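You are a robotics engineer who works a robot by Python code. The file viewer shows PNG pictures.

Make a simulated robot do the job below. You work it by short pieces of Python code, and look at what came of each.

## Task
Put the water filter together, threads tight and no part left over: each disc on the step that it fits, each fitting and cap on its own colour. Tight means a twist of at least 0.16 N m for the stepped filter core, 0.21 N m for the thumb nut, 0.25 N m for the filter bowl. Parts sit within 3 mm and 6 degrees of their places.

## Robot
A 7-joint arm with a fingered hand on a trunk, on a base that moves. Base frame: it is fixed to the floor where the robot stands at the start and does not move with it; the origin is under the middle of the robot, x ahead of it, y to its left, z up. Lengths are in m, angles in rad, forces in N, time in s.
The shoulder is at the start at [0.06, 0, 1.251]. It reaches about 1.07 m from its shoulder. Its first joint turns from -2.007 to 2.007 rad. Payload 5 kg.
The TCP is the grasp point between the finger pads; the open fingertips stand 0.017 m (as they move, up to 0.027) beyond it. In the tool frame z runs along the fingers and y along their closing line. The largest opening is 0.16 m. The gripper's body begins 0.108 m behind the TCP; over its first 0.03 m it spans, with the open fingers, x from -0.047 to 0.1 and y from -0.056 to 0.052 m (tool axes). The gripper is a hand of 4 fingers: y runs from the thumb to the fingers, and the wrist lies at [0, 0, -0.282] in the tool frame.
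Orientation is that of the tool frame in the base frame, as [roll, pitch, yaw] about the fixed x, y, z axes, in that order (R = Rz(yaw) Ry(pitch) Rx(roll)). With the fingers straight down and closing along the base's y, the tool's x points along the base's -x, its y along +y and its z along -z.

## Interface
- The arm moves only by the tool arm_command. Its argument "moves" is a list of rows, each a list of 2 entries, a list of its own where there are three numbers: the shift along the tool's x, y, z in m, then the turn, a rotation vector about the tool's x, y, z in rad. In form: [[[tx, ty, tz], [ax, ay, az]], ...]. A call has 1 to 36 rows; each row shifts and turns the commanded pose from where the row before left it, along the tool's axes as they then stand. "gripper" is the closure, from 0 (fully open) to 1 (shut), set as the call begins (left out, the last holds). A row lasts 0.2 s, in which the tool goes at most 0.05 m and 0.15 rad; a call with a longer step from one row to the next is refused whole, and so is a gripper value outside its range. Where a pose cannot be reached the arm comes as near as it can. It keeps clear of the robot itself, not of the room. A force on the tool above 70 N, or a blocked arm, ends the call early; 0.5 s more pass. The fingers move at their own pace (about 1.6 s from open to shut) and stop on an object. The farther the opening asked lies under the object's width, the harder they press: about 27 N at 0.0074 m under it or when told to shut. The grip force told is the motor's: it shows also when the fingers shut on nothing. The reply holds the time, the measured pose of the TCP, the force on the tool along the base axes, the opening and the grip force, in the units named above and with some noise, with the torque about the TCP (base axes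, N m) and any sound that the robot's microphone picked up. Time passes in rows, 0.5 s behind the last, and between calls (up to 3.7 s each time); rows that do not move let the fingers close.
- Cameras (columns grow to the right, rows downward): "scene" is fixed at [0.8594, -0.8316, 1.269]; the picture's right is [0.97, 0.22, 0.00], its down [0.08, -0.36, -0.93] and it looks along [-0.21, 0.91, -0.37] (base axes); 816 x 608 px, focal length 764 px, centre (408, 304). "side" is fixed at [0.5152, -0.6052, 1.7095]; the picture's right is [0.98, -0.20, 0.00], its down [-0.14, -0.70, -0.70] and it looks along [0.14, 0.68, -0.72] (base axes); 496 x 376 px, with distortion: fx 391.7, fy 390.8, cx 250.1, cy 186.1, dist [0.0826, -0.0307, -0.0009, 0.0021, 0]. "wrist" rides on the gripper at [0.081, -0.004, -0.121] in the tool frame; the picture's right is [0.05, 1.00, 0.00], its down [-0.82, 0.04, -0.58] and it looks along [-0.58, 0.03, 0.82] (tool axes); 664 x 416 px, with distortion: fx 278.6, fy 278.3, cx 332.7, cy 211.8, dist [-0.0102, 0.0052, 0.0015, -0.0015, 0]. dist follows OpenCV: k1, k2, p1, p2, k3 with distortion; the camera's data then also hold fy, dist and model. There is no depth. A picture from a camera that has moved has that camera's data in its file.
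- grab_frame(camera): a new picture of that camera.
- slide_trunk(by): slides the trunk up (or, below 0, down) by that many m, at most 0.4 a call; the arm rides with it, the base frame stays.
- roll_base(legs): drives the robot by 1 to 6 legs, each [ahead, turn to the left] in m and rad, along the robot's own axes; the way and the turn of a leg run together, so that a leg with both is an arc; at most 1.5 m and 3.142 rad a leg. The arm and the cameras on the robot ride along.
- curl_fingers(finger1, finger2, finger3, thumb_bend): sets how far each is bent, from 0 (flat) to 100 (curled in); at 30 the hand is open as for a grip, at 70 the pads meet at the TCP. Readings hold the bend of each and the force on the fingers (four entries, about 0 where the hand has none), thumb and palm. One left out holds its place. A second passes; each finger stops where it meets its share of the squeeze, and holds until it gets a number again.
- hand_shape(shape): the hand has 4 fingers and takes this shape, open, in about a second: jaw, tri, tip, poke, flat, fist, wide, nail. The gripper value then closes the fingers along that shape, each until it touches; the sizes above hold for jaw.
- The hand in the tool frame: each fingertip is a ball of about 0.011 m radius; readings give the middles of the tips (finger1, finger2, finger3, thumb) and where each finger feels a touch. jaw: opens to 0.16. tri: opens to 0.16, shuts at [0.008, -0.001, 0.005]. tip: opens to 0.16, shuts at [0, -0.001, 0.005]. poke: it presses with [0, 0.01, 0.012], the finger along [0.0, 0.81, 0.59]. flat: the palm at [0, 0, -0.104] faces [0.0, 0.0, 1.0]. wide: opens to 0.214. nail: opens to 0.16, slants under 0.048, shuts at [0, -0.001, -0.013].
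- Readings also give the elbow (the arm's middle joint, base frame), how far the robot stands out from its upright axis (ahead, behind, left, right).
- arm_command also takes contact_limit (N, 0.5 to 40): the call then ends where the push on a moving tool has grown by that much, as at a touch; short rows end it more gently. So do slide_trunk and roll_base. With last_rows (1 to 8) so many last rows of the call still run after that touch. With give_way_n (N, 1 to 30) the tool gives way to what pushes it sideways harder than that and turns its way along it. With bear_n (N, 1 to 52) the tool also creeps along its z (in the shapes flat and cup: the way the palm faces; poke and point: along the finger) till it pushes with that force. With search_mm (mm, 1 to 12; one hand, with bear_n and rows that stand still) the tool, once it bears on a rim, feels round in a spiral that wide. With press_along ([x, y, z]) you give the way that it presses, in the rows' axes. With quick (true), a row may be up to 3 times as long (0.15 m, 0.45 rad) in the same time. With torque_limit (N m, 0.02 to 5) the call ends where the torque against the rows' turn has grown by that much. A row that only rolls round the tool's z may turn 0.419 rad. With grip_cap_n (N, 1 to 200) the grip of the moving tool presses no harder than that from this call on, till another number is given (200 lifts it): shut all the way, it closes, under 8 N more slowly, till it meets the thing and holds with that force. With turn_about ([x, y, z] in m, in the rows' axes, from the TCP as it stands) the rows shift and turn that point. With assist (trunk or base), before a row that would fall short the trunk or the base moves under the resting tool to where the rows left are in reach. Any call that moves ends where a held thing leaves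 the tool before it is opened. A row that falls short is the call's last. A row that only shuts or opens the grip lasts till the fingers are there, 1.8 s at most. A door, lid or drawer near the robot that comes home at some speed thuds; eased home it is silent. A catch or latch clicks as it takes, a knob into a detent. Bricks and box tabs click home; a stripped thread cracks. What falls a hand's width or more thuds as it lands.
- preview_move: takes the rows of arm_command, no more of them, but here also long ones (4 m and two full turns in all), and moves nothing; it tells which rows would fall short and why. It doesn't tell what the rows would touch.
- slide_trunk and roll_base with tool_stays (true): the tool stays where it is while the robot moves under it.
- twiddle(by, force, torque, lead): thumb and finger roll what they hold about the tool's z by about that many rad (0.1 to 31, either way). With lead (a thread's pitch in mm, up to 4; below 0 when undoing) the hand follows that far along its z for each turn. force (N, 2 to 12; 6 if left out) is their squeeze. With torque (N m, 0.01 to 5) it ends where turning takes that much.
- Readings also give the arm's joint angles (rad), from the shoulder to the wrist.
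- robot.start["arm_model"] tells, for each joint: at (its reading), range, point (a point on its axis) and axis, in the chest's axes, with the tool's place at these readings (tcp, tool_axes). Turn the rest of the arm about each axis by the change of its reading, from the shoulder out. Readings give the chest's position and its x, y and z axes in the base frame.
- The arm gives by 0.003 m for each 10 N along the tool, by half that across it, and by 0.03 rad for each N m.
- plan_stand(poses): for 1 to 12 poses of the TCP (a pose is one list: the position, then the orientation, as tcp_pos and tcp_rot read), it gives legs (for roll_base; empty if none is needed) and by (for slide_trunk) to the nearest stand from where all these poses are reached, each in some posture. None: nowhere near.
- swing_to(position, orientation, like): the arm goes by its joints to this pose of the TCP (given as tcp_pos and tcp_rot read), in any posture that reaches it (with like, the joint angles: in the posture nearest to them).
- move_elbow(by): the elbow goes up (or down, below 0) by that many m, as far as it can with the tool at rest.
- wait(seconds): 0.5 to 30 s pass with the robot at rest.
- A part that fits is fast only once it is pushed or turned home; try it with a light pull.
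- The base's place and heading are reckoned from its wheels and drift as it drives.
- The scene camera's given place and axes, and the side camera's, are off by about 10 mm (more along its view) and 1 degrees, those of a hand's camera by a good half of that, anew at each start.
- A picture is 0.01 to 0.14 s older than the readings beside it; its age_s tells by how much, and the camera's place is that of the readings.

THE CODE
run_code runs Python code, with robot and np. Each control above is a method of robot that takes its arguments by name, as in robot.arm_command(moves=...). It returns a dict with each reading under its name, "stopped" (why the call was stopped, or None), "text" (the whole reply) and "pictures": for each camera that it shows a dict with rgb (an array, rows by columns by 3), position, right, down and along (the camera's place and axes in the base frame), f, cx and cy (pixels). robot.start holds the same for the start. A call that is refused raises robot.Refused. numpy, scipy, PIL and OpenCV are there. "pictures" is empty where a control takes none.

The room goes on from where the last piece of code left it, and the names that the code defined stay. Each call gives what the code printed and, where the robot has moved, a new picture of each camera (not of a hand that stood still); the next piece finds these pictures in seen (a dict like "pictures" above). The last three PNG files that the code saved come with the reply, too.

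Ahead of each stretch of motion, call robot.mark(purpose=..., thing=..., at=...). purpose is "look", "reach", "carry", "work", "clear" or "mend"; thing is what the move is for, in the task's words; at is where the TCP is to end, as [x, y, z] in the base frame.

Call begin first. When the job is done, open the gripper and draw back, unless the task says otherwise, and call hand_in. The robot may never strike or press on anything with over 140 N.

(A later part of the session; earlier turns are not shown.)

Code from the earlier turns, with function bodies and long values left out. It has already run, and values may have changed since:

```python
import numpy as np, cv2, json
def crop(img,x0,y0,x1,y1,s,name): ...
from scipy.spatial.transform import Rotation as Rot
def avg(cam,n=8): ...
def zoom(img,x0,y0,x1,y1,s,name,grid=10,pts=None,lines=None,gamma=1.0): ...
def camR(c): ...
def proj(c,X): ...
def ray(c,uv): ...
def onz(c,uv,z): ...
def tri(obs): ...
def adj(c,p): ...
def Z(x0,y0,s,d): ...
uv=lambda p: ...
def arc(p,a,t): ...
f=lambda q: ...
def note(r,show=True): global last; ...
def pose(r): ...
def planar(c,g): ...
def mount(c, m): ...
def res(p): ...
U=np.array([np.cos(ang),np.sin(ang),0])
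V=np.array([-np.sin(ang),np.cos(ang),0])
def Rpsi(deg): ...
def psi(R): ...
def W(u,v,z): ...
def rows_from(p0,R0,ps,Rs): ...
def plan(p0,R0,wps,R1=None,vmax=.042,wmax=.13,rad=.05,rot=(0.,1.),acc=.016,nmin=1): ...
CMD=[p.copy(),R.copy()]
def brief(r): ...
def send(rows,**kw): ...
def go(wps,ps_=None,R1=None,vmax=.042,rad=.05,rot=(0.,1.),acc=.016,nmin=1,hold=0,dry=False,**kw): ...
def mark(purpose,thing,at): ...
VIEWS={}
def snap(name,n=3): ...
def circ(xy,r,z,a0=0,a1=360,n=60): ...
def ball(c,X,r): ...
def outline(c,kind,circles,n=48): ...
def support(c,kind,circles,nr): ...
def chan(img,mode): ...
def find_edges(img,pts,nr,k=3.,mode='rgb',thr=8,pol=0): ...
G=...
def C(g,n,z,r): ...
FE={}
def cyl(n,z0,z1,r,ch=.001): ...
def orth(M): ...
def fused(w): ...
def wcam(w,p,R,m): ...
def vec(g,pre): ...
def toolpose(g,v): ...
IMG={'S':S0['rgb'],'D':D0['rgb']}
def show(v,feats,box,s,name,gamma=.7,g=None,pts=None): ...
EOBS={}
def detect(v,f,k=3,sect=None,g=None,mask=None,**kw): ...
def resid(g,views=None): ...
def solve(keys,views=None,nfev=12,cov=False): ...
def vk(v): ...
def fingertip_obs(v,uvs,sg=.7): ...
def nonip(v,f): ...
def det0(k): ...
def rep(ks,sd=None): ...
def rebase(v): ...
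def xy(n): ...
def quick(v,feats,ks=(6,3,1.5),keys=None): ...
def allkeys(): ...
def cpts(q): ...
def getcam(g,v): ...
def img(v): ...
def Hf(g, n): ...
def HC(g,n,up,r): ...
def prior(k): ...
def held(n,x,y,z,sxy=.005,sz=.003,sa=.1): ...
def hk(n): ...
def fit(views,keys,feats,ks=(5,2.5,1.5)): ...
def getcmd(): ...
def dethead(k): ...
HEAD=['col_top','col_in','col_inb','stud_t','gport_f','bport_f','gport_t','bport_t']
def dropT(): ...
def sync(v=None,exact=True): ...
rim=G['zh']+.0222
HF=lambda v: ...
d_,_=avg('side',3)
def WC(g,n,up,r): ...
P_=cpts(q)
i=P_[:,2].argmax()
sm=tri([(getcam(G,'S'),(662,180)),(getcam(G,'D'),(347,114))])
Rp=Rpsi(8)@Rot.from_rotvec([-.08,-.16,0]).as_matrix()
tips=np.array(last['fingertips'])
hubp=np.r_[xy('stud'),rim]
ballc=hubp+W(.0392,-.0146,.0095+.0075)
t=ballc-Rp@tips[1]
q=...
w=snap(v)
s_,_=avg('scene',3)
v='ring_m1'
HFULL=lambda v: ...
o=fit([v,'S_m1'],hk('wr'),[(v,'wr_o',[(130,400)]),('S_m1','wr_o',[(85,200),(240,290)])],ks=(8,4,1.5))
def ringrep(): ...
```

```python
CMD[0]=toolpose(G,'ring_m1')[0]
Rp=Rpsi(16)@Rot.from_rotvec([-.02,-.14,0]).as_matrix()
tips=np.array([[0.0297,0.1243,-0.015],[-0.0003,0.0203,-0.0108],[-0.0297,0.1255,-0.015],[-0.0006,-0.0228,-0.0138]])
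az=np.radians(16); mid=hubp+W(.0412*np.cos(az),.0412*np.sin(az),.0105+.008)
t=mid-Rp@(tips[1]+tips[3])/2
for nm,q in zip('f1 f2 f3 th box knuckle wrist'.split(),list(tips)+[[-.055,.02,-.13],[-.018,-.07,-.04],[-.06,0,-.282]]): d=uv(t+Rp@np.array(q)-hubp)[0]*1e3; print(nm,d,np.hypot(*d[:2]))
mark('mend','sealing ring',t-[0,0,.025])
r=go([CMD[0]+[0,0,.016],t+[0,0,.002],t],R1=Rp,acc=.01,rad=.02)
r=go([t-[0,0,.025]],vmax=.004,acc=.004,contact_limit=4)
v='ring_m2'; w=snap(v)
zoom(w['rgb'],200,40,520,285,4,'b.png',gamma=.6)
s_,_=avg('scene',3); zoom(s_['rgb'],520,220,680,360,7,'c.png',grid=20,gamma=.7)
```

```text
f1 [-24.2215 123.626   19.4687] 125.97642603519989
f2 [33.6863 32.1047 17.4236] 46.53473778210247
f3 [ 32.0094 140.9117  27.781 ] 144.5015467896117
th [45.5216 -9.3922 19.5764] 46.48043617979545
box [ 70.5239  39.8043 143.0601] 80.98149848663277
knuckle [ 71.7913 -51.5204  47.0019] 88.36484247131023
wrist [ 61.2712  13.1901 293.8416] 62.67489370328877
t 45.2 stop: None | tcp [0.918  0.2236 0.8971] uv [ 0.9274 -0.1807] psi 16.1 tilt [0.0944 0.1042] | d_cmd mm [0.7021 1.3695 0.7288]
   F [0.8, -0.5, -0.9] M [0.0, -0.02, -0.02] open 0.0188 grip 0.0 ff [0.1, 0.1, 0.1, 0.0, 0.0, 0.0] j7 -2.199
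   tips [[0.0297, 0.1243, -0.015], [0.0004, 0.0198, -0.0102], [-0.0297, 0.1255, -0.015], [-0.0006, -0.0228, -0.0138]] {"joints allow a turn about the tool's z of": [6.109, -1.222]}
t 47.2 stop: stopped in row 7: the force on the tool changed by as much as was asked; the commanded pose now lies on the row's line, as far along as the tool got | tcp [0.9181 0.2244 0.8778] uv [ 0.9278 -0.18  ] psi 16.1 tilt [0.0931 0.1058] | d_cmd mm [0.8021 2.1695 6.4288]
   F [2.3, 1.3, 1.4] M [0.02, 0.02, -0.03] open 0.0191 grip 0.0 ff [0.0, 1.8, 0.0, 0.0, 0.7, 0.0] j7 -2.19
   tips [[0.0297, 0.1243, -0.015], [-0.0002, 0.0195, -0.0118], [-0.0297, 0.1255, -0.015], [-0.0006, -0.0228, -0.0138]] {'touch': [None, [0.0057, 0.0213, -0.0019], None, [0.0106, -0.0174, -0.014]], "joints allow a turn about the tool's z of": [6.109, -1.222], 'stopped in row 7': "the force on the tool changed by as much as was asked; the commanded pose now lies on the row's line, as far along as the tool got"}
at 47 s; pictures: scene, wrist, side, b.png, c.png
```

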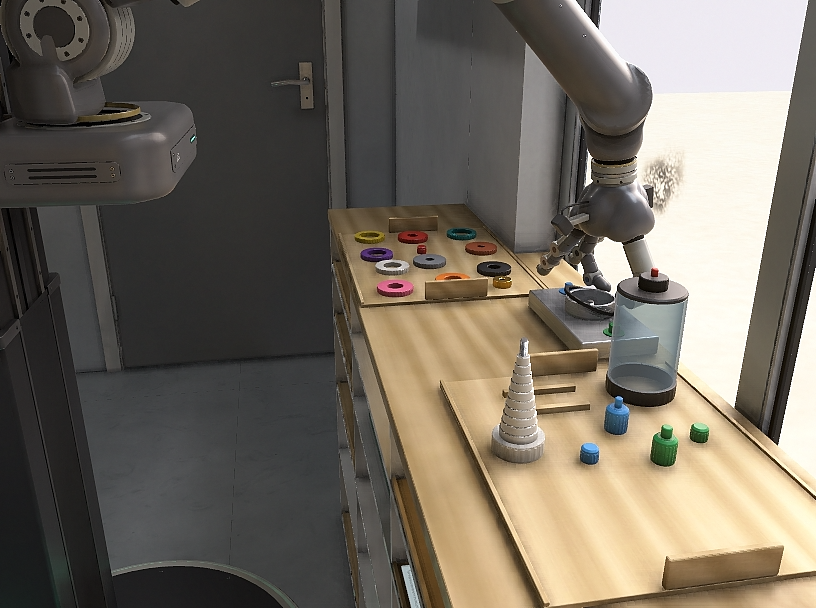

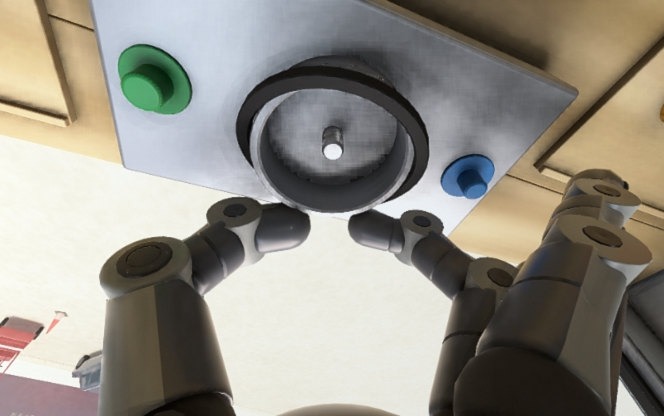

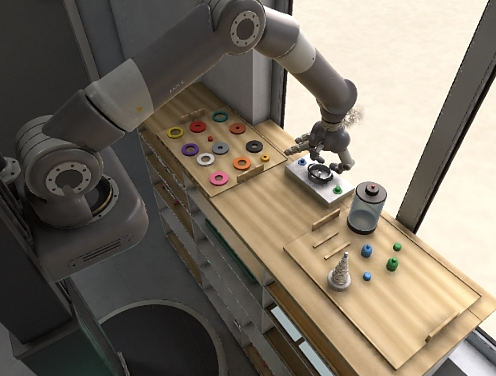

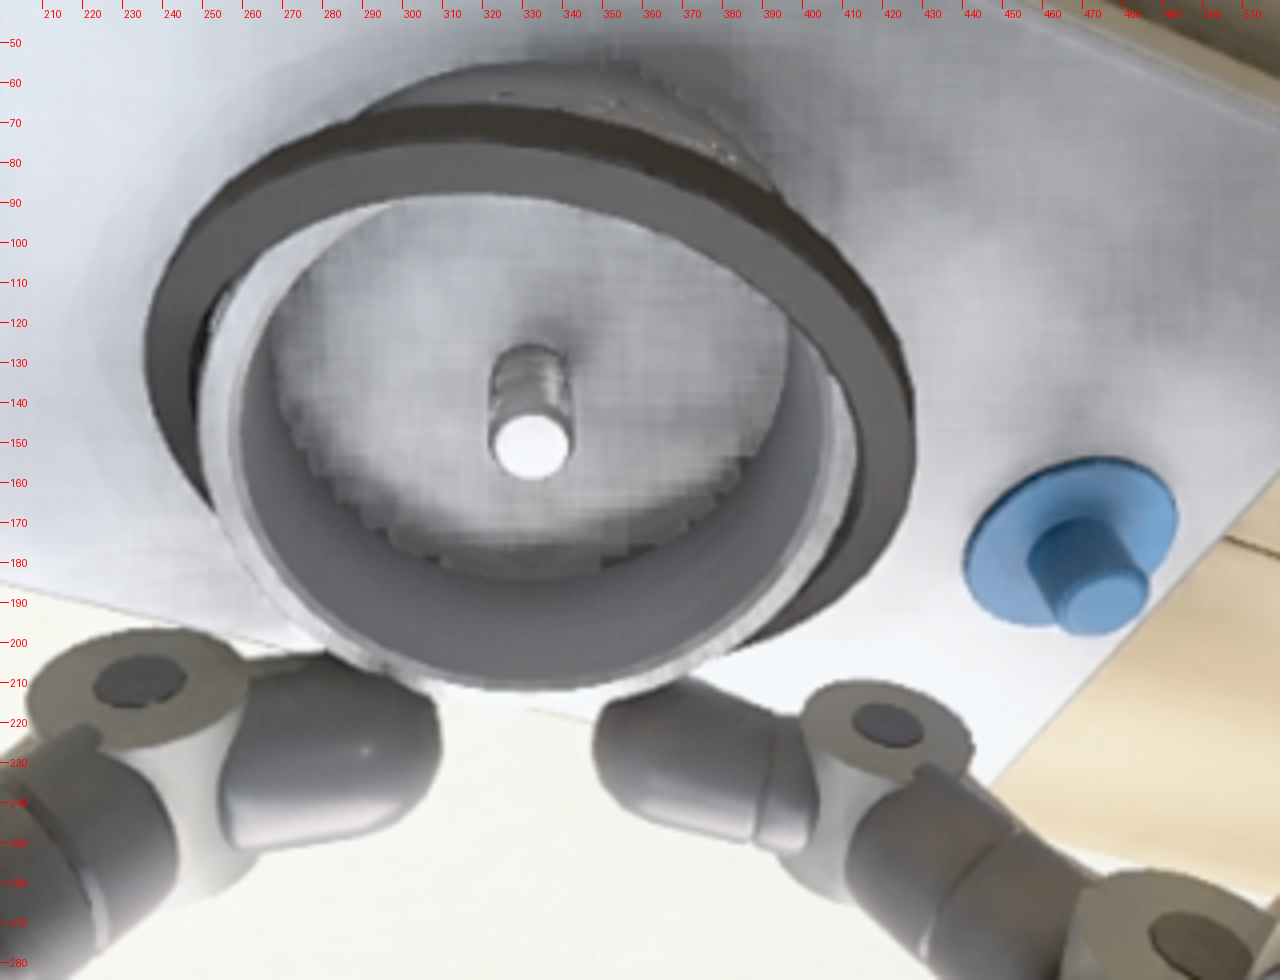

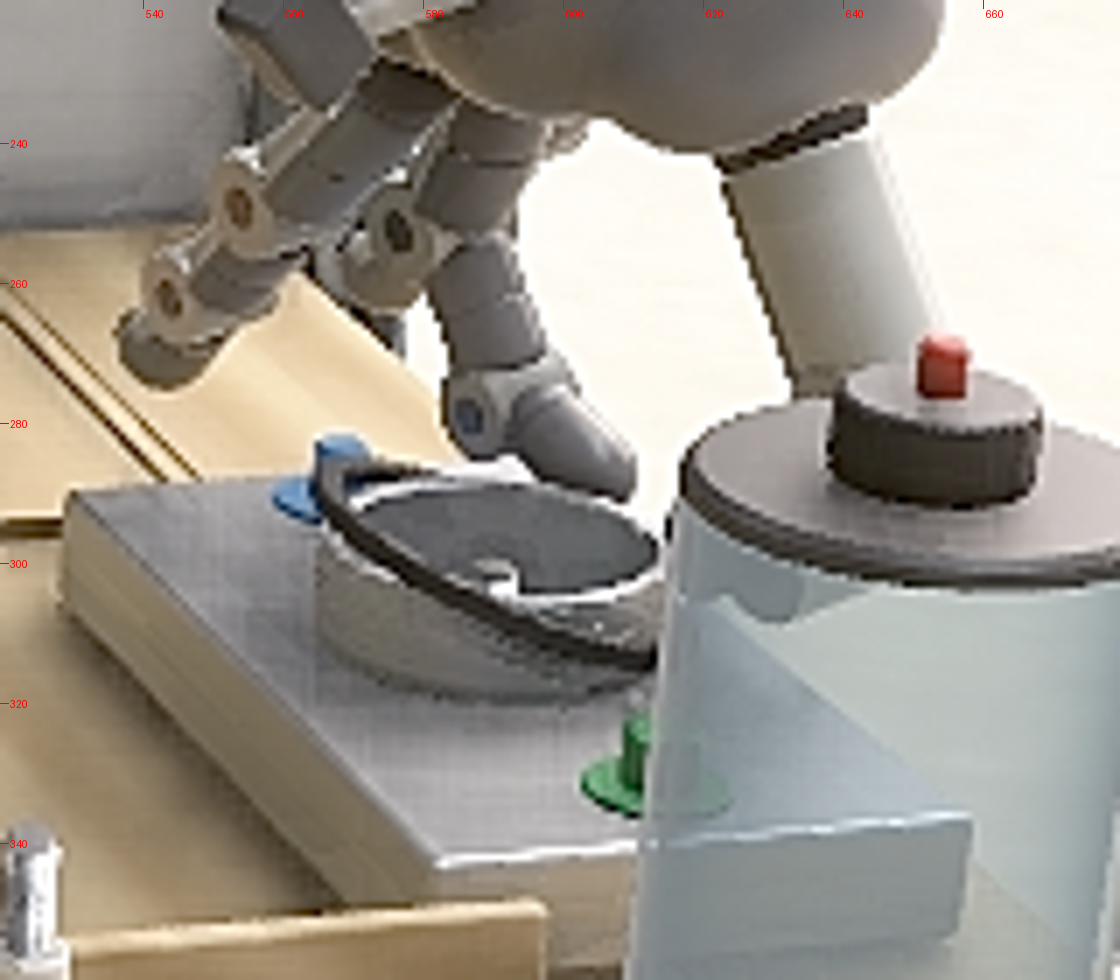

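```python
v='ring_m2'; IMG['S_m2']=s_['rgb']
o=fit([v],vk(v),HF(v)+[(v,'col_in',[(10,170)])]); rep(vk(v),o[2])
G['wr_a'],G['wr_b']=(V*.33+U*.03)[:2]; G['wr_z']=rim-.008
o=fit([v,'S_m2'],hk('wr'),[(v,'wr_o',[(160,230),(320,410)]),(v,'wr_i',[(215,360)],dict(pol=-1))],ks=(8,4,1.5)); rep(hk('wr'),o[2])
show(v,['wr_o','wr_i']+HEAD,(110,30,510,240),3,'a.png');show('S_m2',['wr_o','wr_i','col_top'],(540,260,640,340),10,'b.png')
ringrep()
```

```text
ring_m2:0=-0.1(0.0), ring_m2:1=-1.4(0.0), ring_m2:2=-0.5(0.1), ring_m2:3=1.5(1.0), ring_m2:4=-0.8(1.3), ring_m2:5=-1.2(0.6)
wr_x=887.9(0.1), wr_y=194.5(0.1), wr_z=882.4(0.2), wr_a=-87.6(3.7), wr_b=339.8(5.4)
normal [[ 0.3382 -0.0612  0.9391]] centre [[ 2.1346  0.1802 -7.7073]]
az -24 r 35.5 z -19.6 | az -6 r 35.6 z -19.9 | az 12 r 35.9 z -19.1 | az 30 r 36.3 z -17.2 | az 47 r 36.6 z -14.3 | az 63 r 36.6 z -10.8 | az 80 r 36.2 z -6.9 | az 97 r 35.3 z -3.2 | az 114 r 34.0 z 0.1 | az 133 r 32.8 z 2.6 | az 152 r 31.8 z 4.2 | az 173 r 31.4 z 4.5 | az -167 r 31.7 z 3.7 | az -147 r 32.5 z 1.7 | az -129 r 33.6 z -1.1 | az -111 r 34.6 z -4.6 | az -94 r 35.3 z -8.5 | az -76 r 35.7 z -12.2 | az -59 r 35.7 z -15.5 | az -42 r 35.6 z -18.1 |
at 47 s; pictures: a.png, b.png
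```

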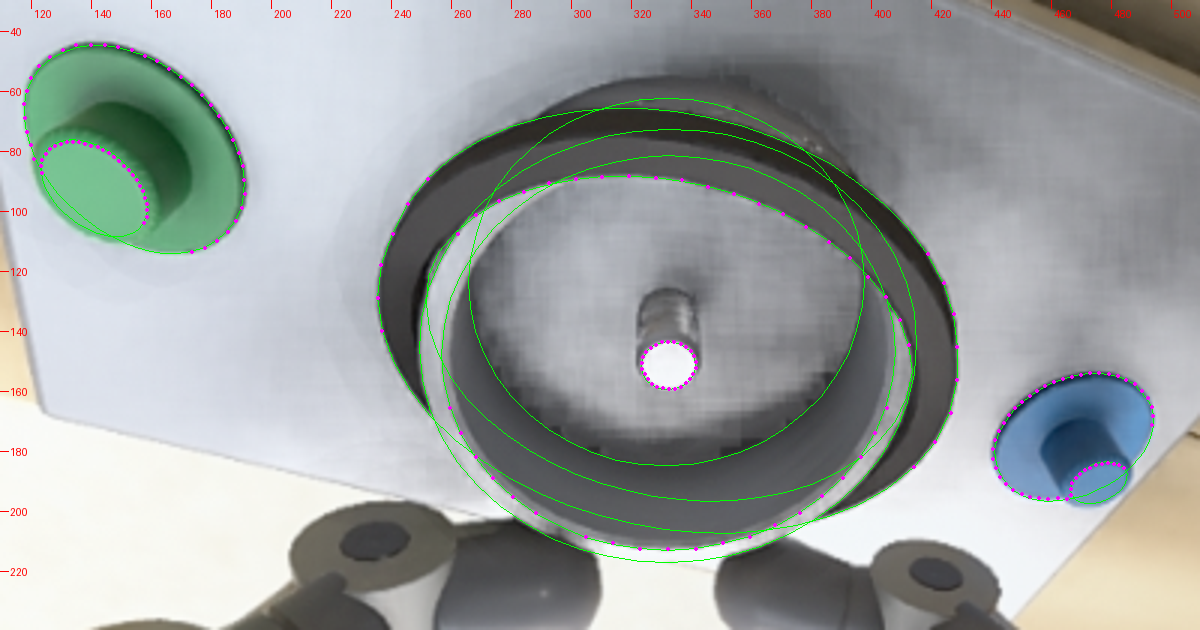

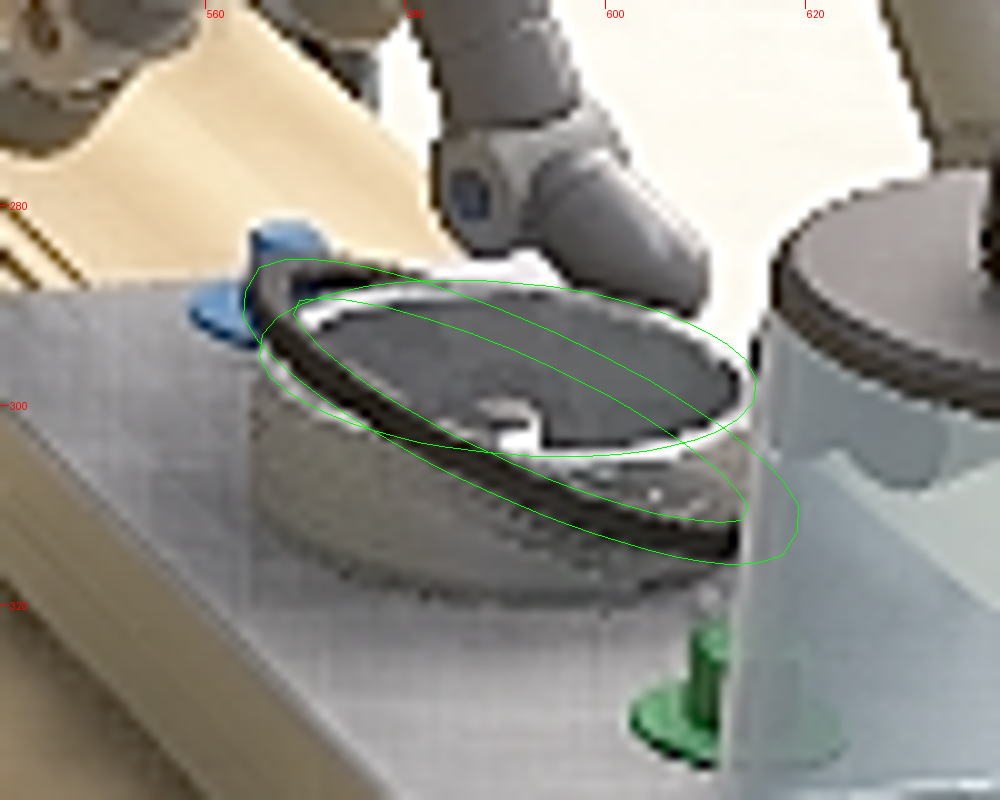

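```python
pc,Rc=getcmd(); CMD[0]=toolpose(G,'ring_m2')[0]; CMD[1]=Rc
Rp=Rpsi(42)@Rot.from_rotvec([0,-.1,0]).as_matrix()
azh=np.radians(173); eh=W(np.cos(azh),np.sin(azh),0)
f1=np.array([.03,.0345,.006])
t=hubp+eh*.022+[0,0,.0105+.018]-Rp@f1
mark('mend','sealing ring',t)
r=go([np.r_[CMD[0][:2]+U[:2]*.002,t[2]],t],R1=Rp,acc=.012,rad=.02,rot=(.3,1))
r=note(robot.curl_fingers(finger1=58,finger2=53,finger3=58,thumb_bend=53))
v='ring_m3'; w=snap(v)
zoom(w['rgb'],160,60,520,305,4,'b.png',gamma=.6)
s_,_=avg('scene',3); zoom(s_['rgb'],520,220,680,360,7,'c.png',grid=20,gamma=.7)
```

```text
t 49.2 stop: None | tcp [0.9065 0.1999 0.9265] uv [ 0.9071 -0.1974] psi 42.2 tilt [0.0416 0.0908] | d_cmd mm [-1.8788 -0.0314 -1.0513]
   F [-0.4, -0.2, 0.3] M [0.02, 0.01, -0.03] open 0.0198 grip 0.0 ff [0.0, 0.0, 0.0, 0.1, 0.1, 0.0] j7 -2.615
   tips [[0.0297, 0.1243, -0.015], [-0.0002, 0.0195, -0.0118], [-0.0297, 0.1255, -0.015], [-0.0006, -0.0228, -0.0138]] {"joints allow a turn about the tool's z of": [6.283, -0.698]}
clock: 50.4
tcp_pos: [0.9067, 0.2, 0.9264]
tcp_rot: [-3.138, 0.1, -1.977]
contact_force: [0.4, 0.7, 1.4]
mean force: [-0.12, 0.04, 0.13]
moment: [-0.03, -0.03, 0.03]
opening: 0.1151
grasp_force: 0.1
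shape: fingers
bend: [28.0, 63.0, 28.0, 46.0]
finger forces: [0.1, 0.0, 0.0, 0.0, 0.0, 0.0]
fingertips: [[0.0304, 0.0917, 0.007], [-0.0001, 0.0292, -0.0039], [-0.0301, 0.0922, 0.0067], [-0.0001, -0.0327, -0.006]]
joint angles: [0.101, 0.935, 0.113, 1.403, -0.253, 0.859, -2.613]
elbow: [0.608, 0.052, 1.4479]
trunk travel left (down, up): [-0.861, 0.129]
robot x, y, heading: [0.2276, -0.0582, 0.367]
stands out: [0.797, 0.302, 0.345, 0.345]
chest position: [0.2296, -0.0595, 1.2522]
chest axes: [[0.9346, 0.3557, -0.0001], [-0.3557, 0.9346, 0.0], [0.0001, 0.0001, 1.0]]
at 50 s; pictures: scene, wrist, side, b.png, c.png
```

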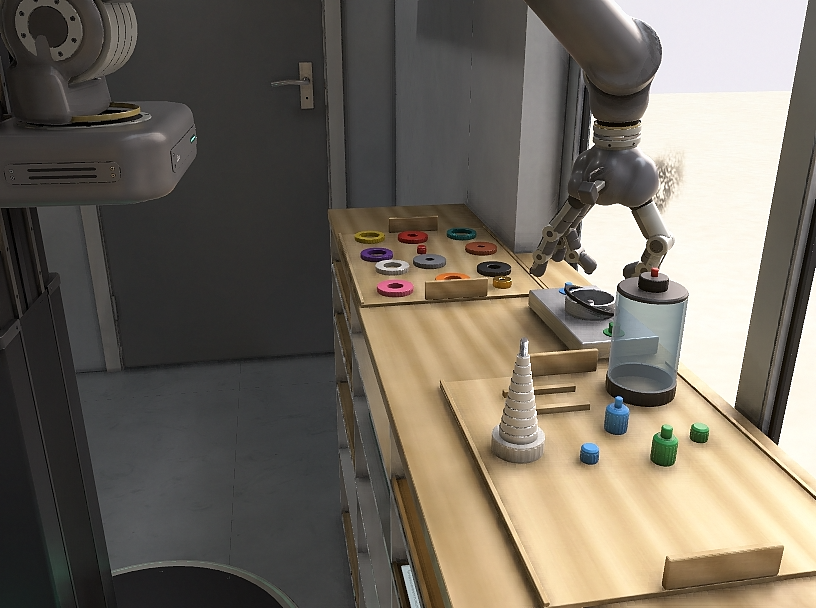

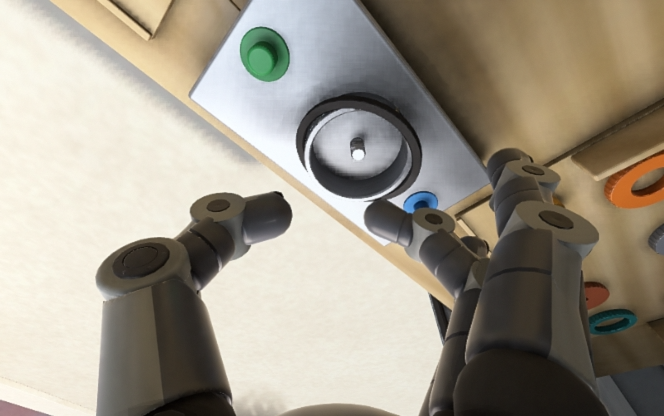

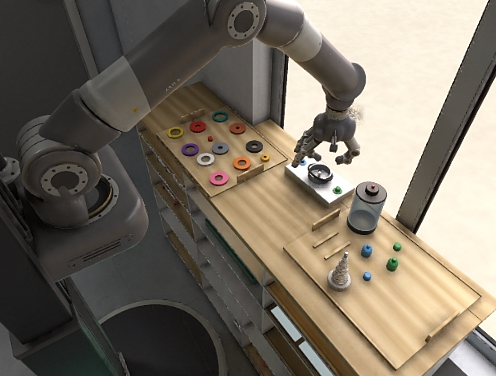

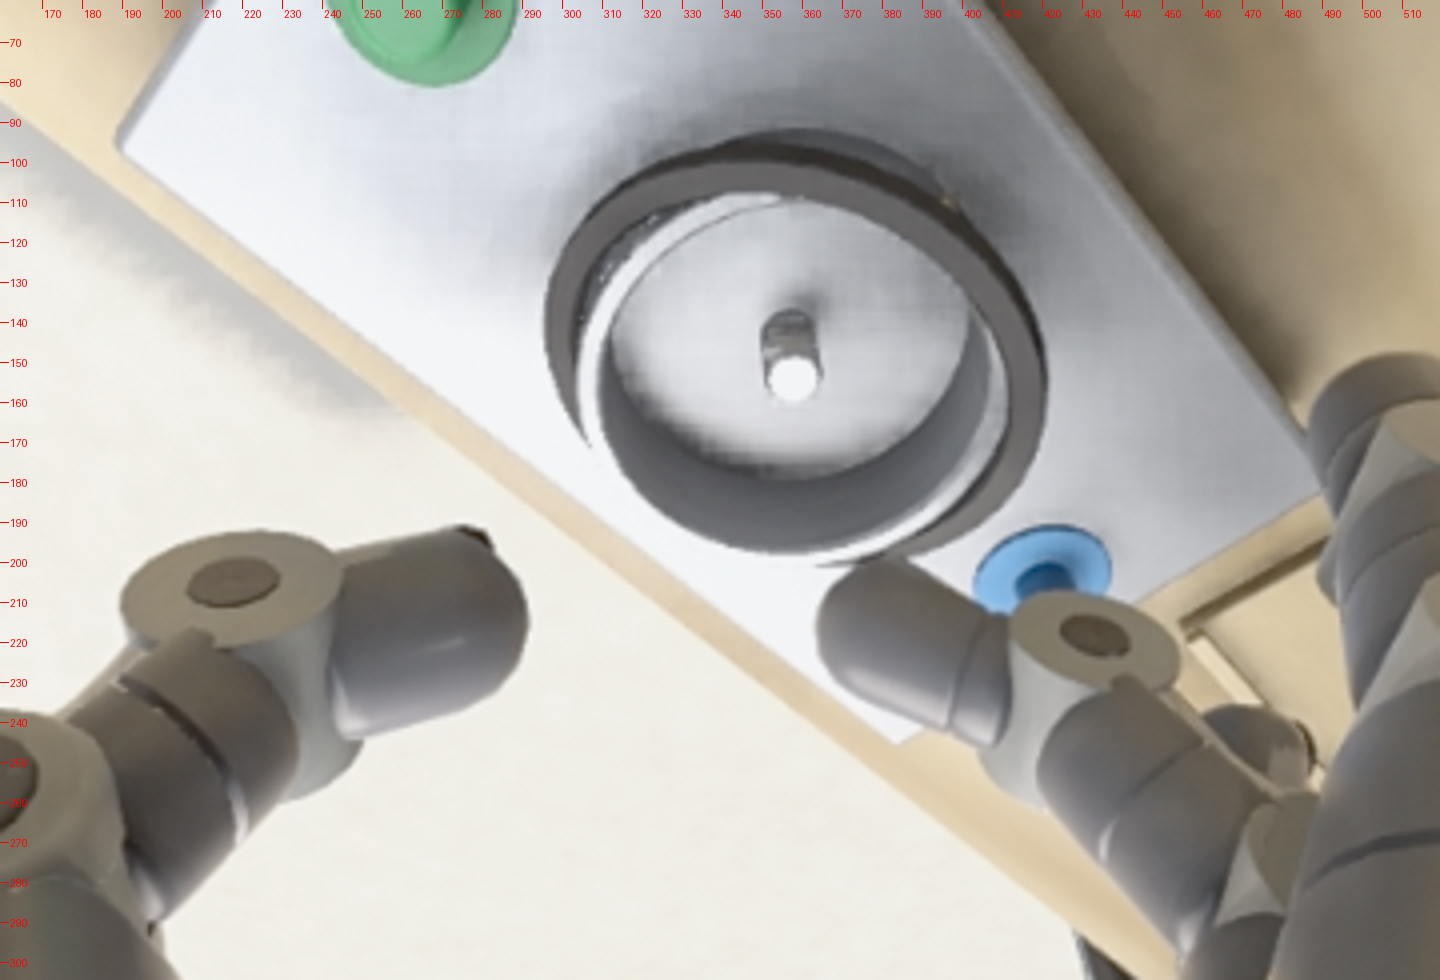

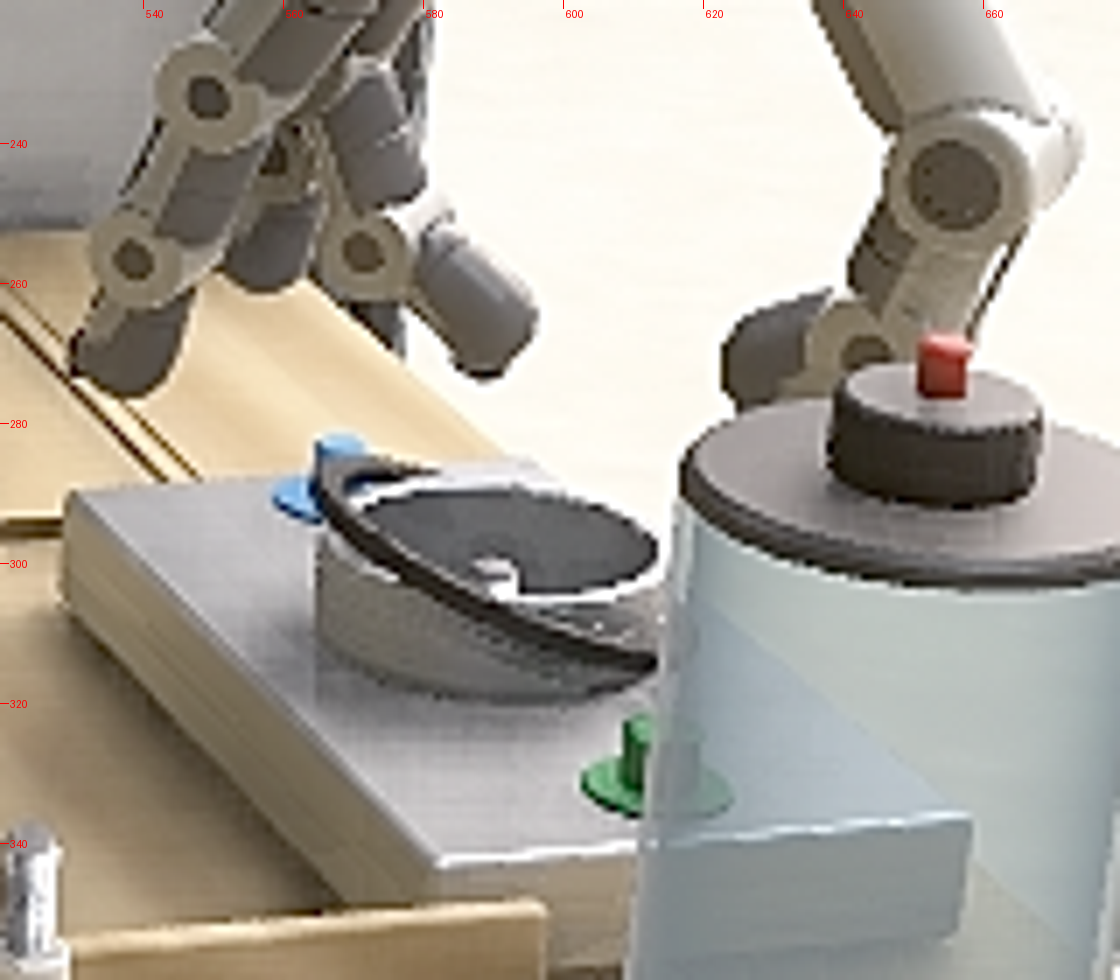

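```python
r=note(robot.curl_fingers(finger1=58,finger2=53,finger3=58,thumb_bend=53))
v='ring_m4'; w=snap(v)
s_,_=avg('scene',3); zoom(s_['rgb'],520,220,680,360,7,'c.png',grid=20,gamma=.7)
```

```text
clock: 51.7
tcp_pos: [0.9067, 0.2, 0.9264]
tcp_rot: [-3.138, 0.1, -1.977]
contact_force: [0.4, -0.2, -0.5]
mean force: [0.08, 0.15, -0.04]
moment: [0.02, 0.02, 0.01]
opening: 0.1
grasp_force: 0.1
shape: fingers
bend: [42.0, 55.0, 44.0, 53.0]
finger forces: [0.0, 0.0, 0.0, 0.0, 0.0, 0.0]
fingertips: [[0.0306, 0.0637, 0.0146], [-0.0006, 0.0411, 0.0044], [-0.0294, 0.0606, 0.0131], [0.0002, -0.0466, 0.0048]]
joint angles: [0.101, 0.935, 0.113, 1.403, -0.253, 0.859, -2.613]
elbow: [0.608, 0.052, 1.4479]
trunk travel left (down, up): [-0.861, 0.129]
robot x, y, heading: [0.2276, -0.0582, 0.367]
stands out: [0.798, 0.302, 0.345, 0.345]
chest position: [0.2296, -0.0595, 1.2522]
chest axes: [[0.9346, 0.3557, -0.0001], [-0.3557, 0.9346, 0.0], [0.0001, 0.0001, 1.0]]
at 52 s; pictures: scene, wrist, side, c.png
```

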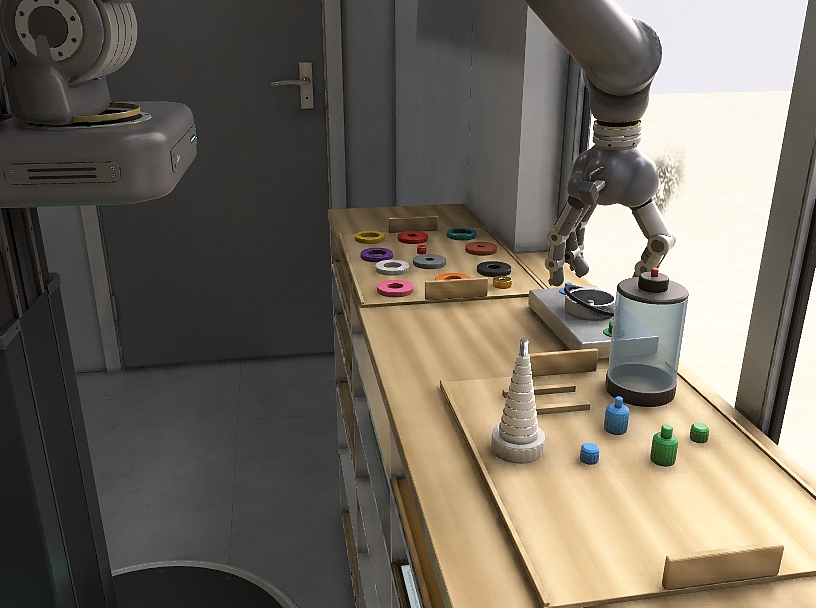

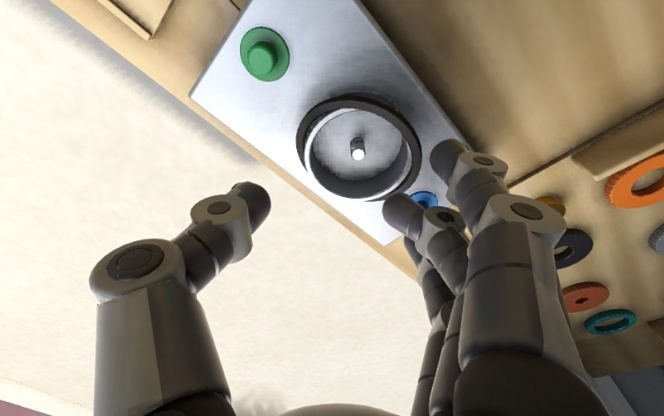

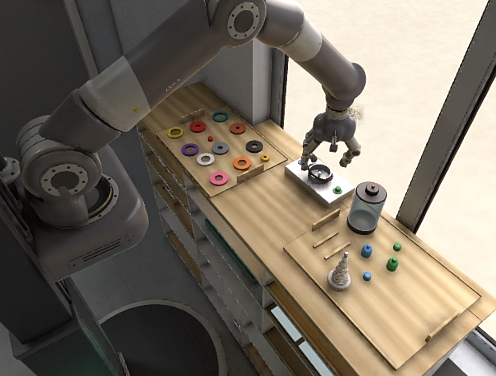

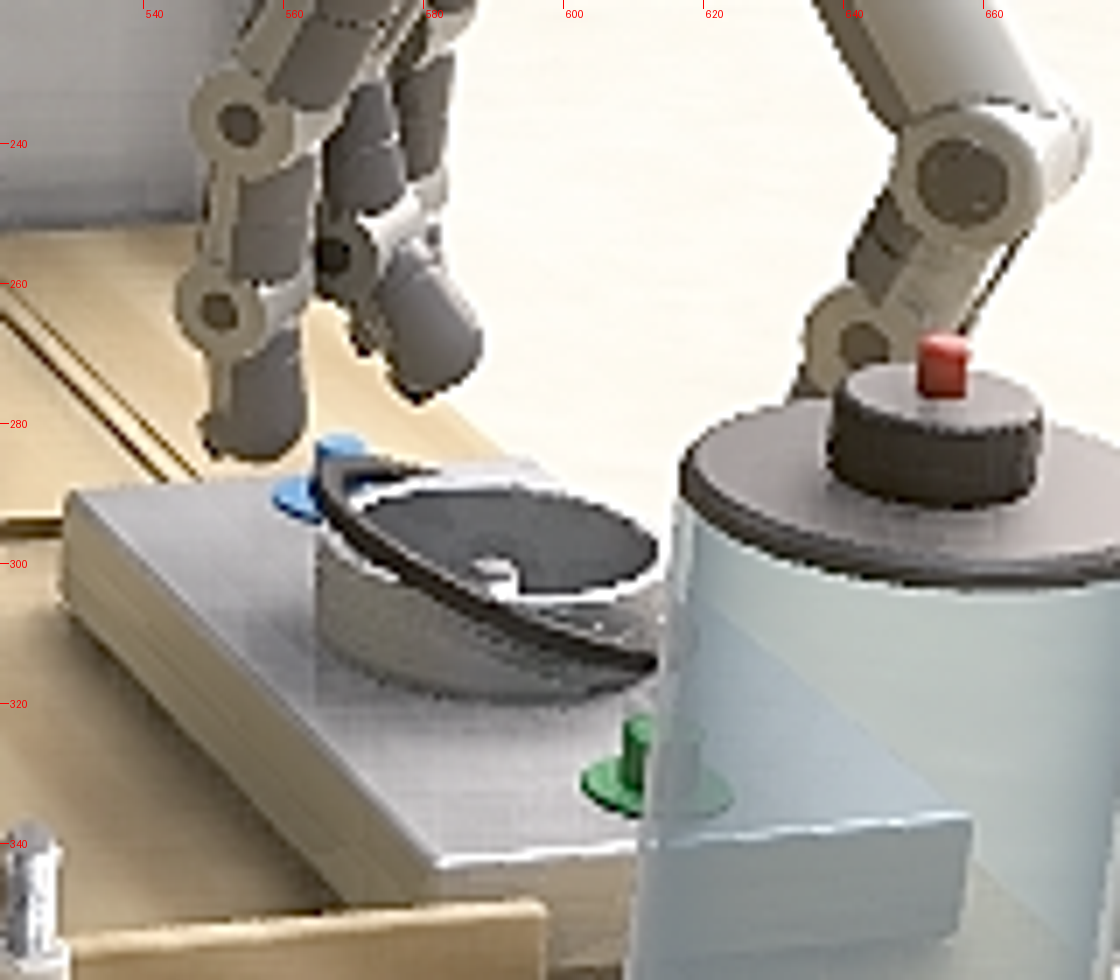

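```python
r=go([CMD[0]+[0,0,.006]])
r=note(robot.curl_fingers(finger1=58,finger2=53,finger3=58,thumb_bend=53))
v='ring_m5'; w=snap(v)
s_,_=avg('scene',3); zoom(s_['rgb'],520,220,680,360,7,'c.png',grid=20,gamma=.7)
```

```text
t 52.4 stop: None | tcp [0.9087 0.2001 0.9338] uv [ 0.9091 -0.1981] psi 42.0 tilt [0.0427 0.0903] | d_cmd mm [0.3212 0.1686 0.2487]
   F [0.1, -0.5, 0.2] M [-0.02, 0.0, 0.03] open 0.0939 grip 0.0 ff [0.0, 0.1, 0.0, 0.0, 0.0, 0.0] j7 -2.616
   tips [[0.0303, 0.0573, 0.0127], [-0.0003, 0.0444, 0.0059], [-0.0305, 0.0533, 0.0122], [0.0002, -0.0466, 0.0048]] {"joints allow a turn about the tool's z of": [6.283, -0.698]}
clock: 53.7
tcp_pos: [0.9086, 0.1999, 0.9336]
tcp_rot: [-3.138, 0.1, -1.977]
contact_force: [-0.3, 0.6, 0.3]
mean force: [0.16, -0.03, -0.29]
moment: [0.0, -0.03, -0.01]
opening: 0.0788
grasp_force: 0.1
shape: fingers
bend: [54.0, 53.0, 56.0, 53.0]
finger forces: [0.0, 0.0, 0.0, 0.1, 0.0, 0.0]
fingertips: [[0.0296, 0.042, 0.0092], [-0.0003, 0.0444, 0.0059], [-0.0306, 0.0373, 0.0072], [0.0002, -0.0466, 0.0048]]
joint angles: [0.101, 0.925, 0.113, 1.403, -0.257, 0.869, -2.616]
elbow: [0.6091, 0.0518, 1.4521]
trunk travel left (down, up): [-0.861, 0.129]
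robot x, y, heading: [0.2276, -0.0582, 0.367]
stands out: [0.798, 0.302, 0.345, 0.345]
chest position: [0.2296, -0.0595, 1.2522]
chest axes: [[0.9346, 0.3557, -0.0001], [-0.3557, 0.9346, 0.0], [0.0001, 0.0001, 1.0]]
at 54 s; pictures: scene, wrist, side, c.png
```

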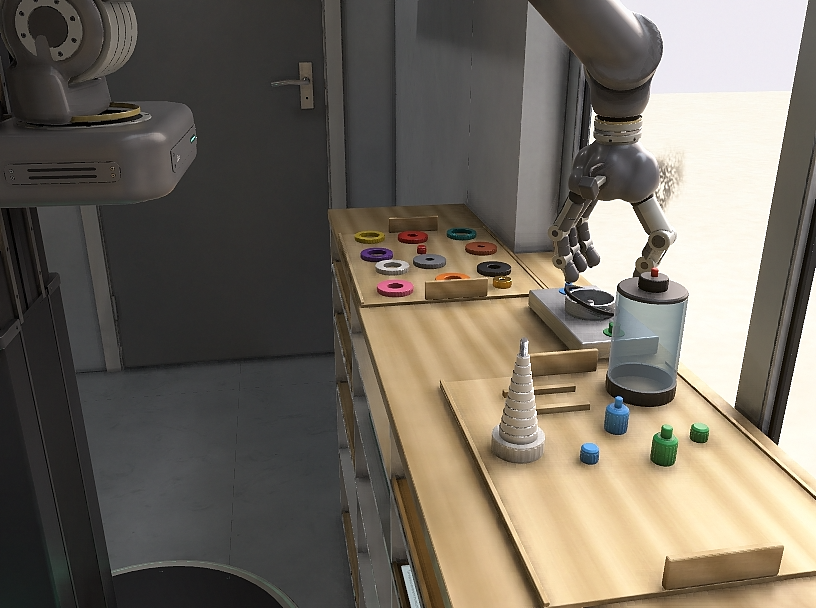

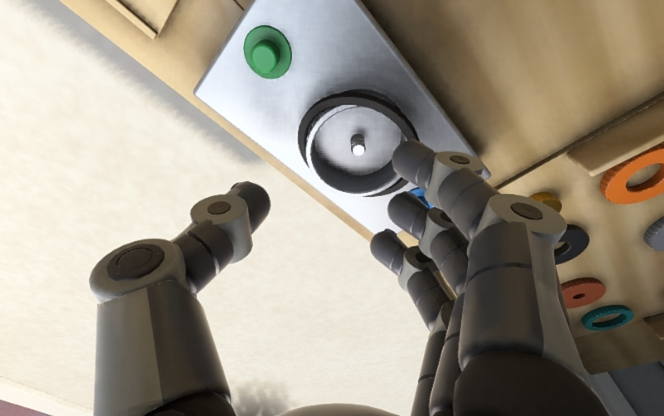

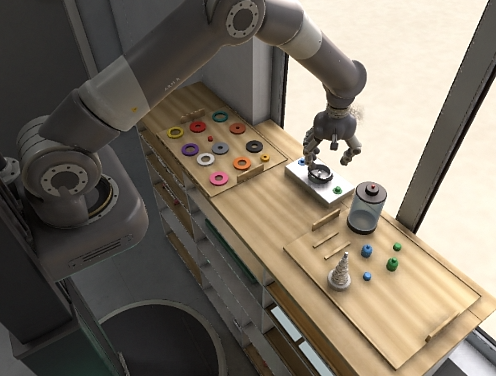

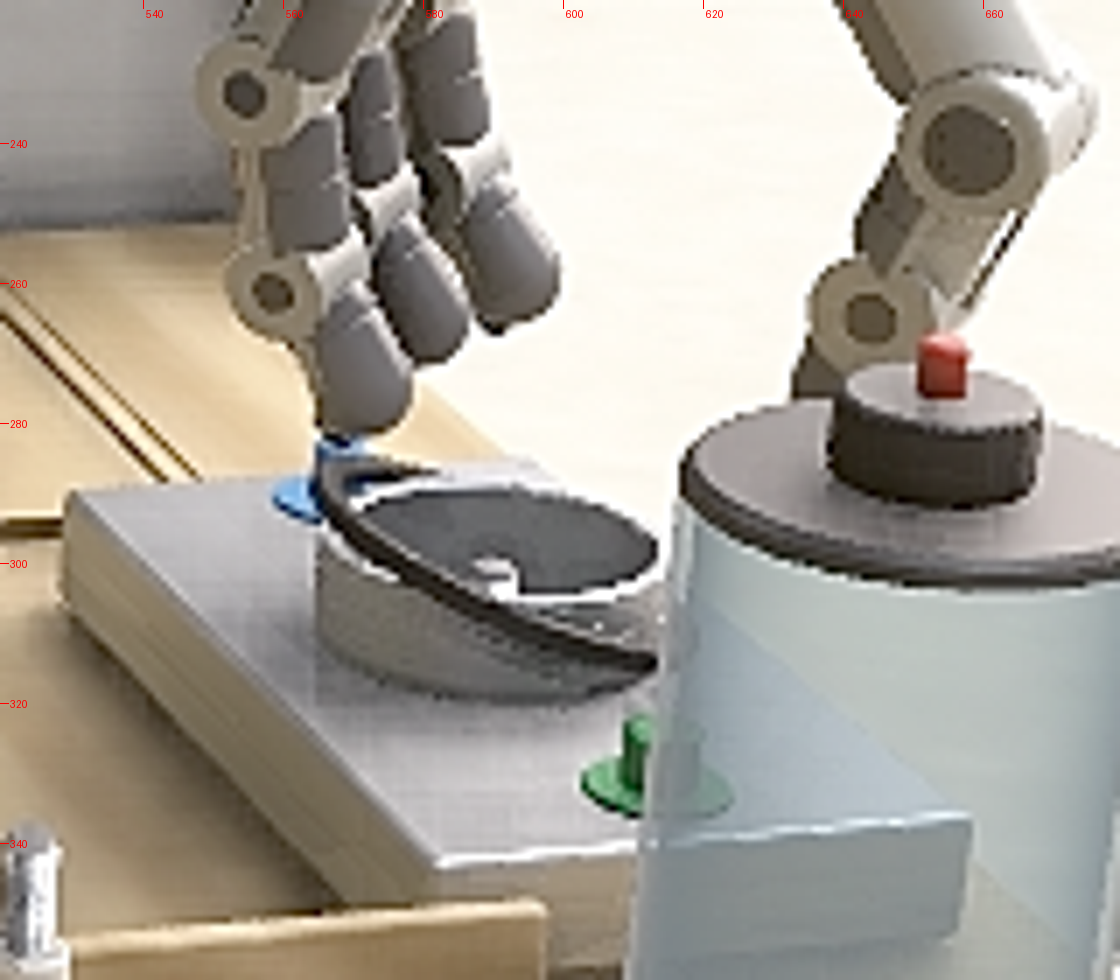

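```python
v='ring_m5'
o=fit([v],vk(v),[(v,'gport_f',[(140,440)]),(v,'gport_t',[(170,400)]),(v,'stud_t'),(v,'col_in',[(70,170)])]); rep(vk(v),o[2])
CMD[0]=toolpose(G,v)[0]
t=hubp+eh*.021+[0,0,.019]-Rp@f1
r=go([t],acc=.008,hold=1)
v='ring_m6'; w=snap(v)
o=fit([v],vk(v),[(v,'gport_f',[(140,440)]),(v,'gport_t',[(170,400)]),(v,'stud_t'),(v,'col_in',[(100,170)])]); rep(vk(v),o[2])
p,R=toolpose(G,v)
def tiprep(v):
    p,R=toolpose(G,v)
    for nm,q in zip('f1 f2 f3 th'.split(),VIEWS[v]['read']['fingertips']): d=uv(p+R@np.array(q)-hubp)[0]*1e3; print(nm,d,'r %.1f az %.0f'%(np.hypot(*d[:2]),np.degrees(np.arctan2(d[1],d[0]))))
tiprep(v)
s_,_=avg('scene',3); zoom(s_['rgb'],520,220,680,360,7,'c.png',grid=20,gamma=.7)
```

```text
ring_m5:0=-0.3(0.1), ring_m5:1=-1.0(0.1), ring_m5:2=-0.6(0.2), ring_m5:3=-0.1(1.4), ring_m5:4=-0.2(1.4), ring_m5:5=1.1(1.0)
t 54.7 stop: None | tcp [0.9107 0.2016 0.9197] uv [ 0.9116 -0.1976] psi 42.0 tilt [0.0427 0.0903] | d_cmd mm [1.3686 1.3644 1.6487]
   F [-0.4, 0.1, -0.3] M [0.02, 0.01, -0.01] open 0.0745 grip 0.0 ff [0.0, 0.0, 0.0, 0.0, 0.0, 0.0] j7 -2.609
   tips [[0.0301, 0.0366, 0.0065], [-0.0003, 0.0444, 0.0059], [-0.0299, 0.036, 0.0064], [0.0002, -0.0466, 0.0048]] {"joints allow a turn about the tool's z of": [6.283, -0.698]}
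ring_m6:0=-0.9(0.1), ring_m6:1=-0.9(0.1), ring_m6:2=-0.2(0.2), ring_m6:3=0.4(1.4), ring_m6:4=-0.0(1.4), ring_m6:5=0.6(1.0)
f1 [-21.8975   4.2302  19.5514] r 22.3 az 169
f2 [-4.6986 30.2432 23.1406] r 30.6 az 99
f3 [22.837  43.7591 25.6062] r 49.4 az 62
th [ 55.7658 -37.7623  24.469 ] r 67.3 az -34
at 55 s; pictures: scene, wrist, side, c.png
```

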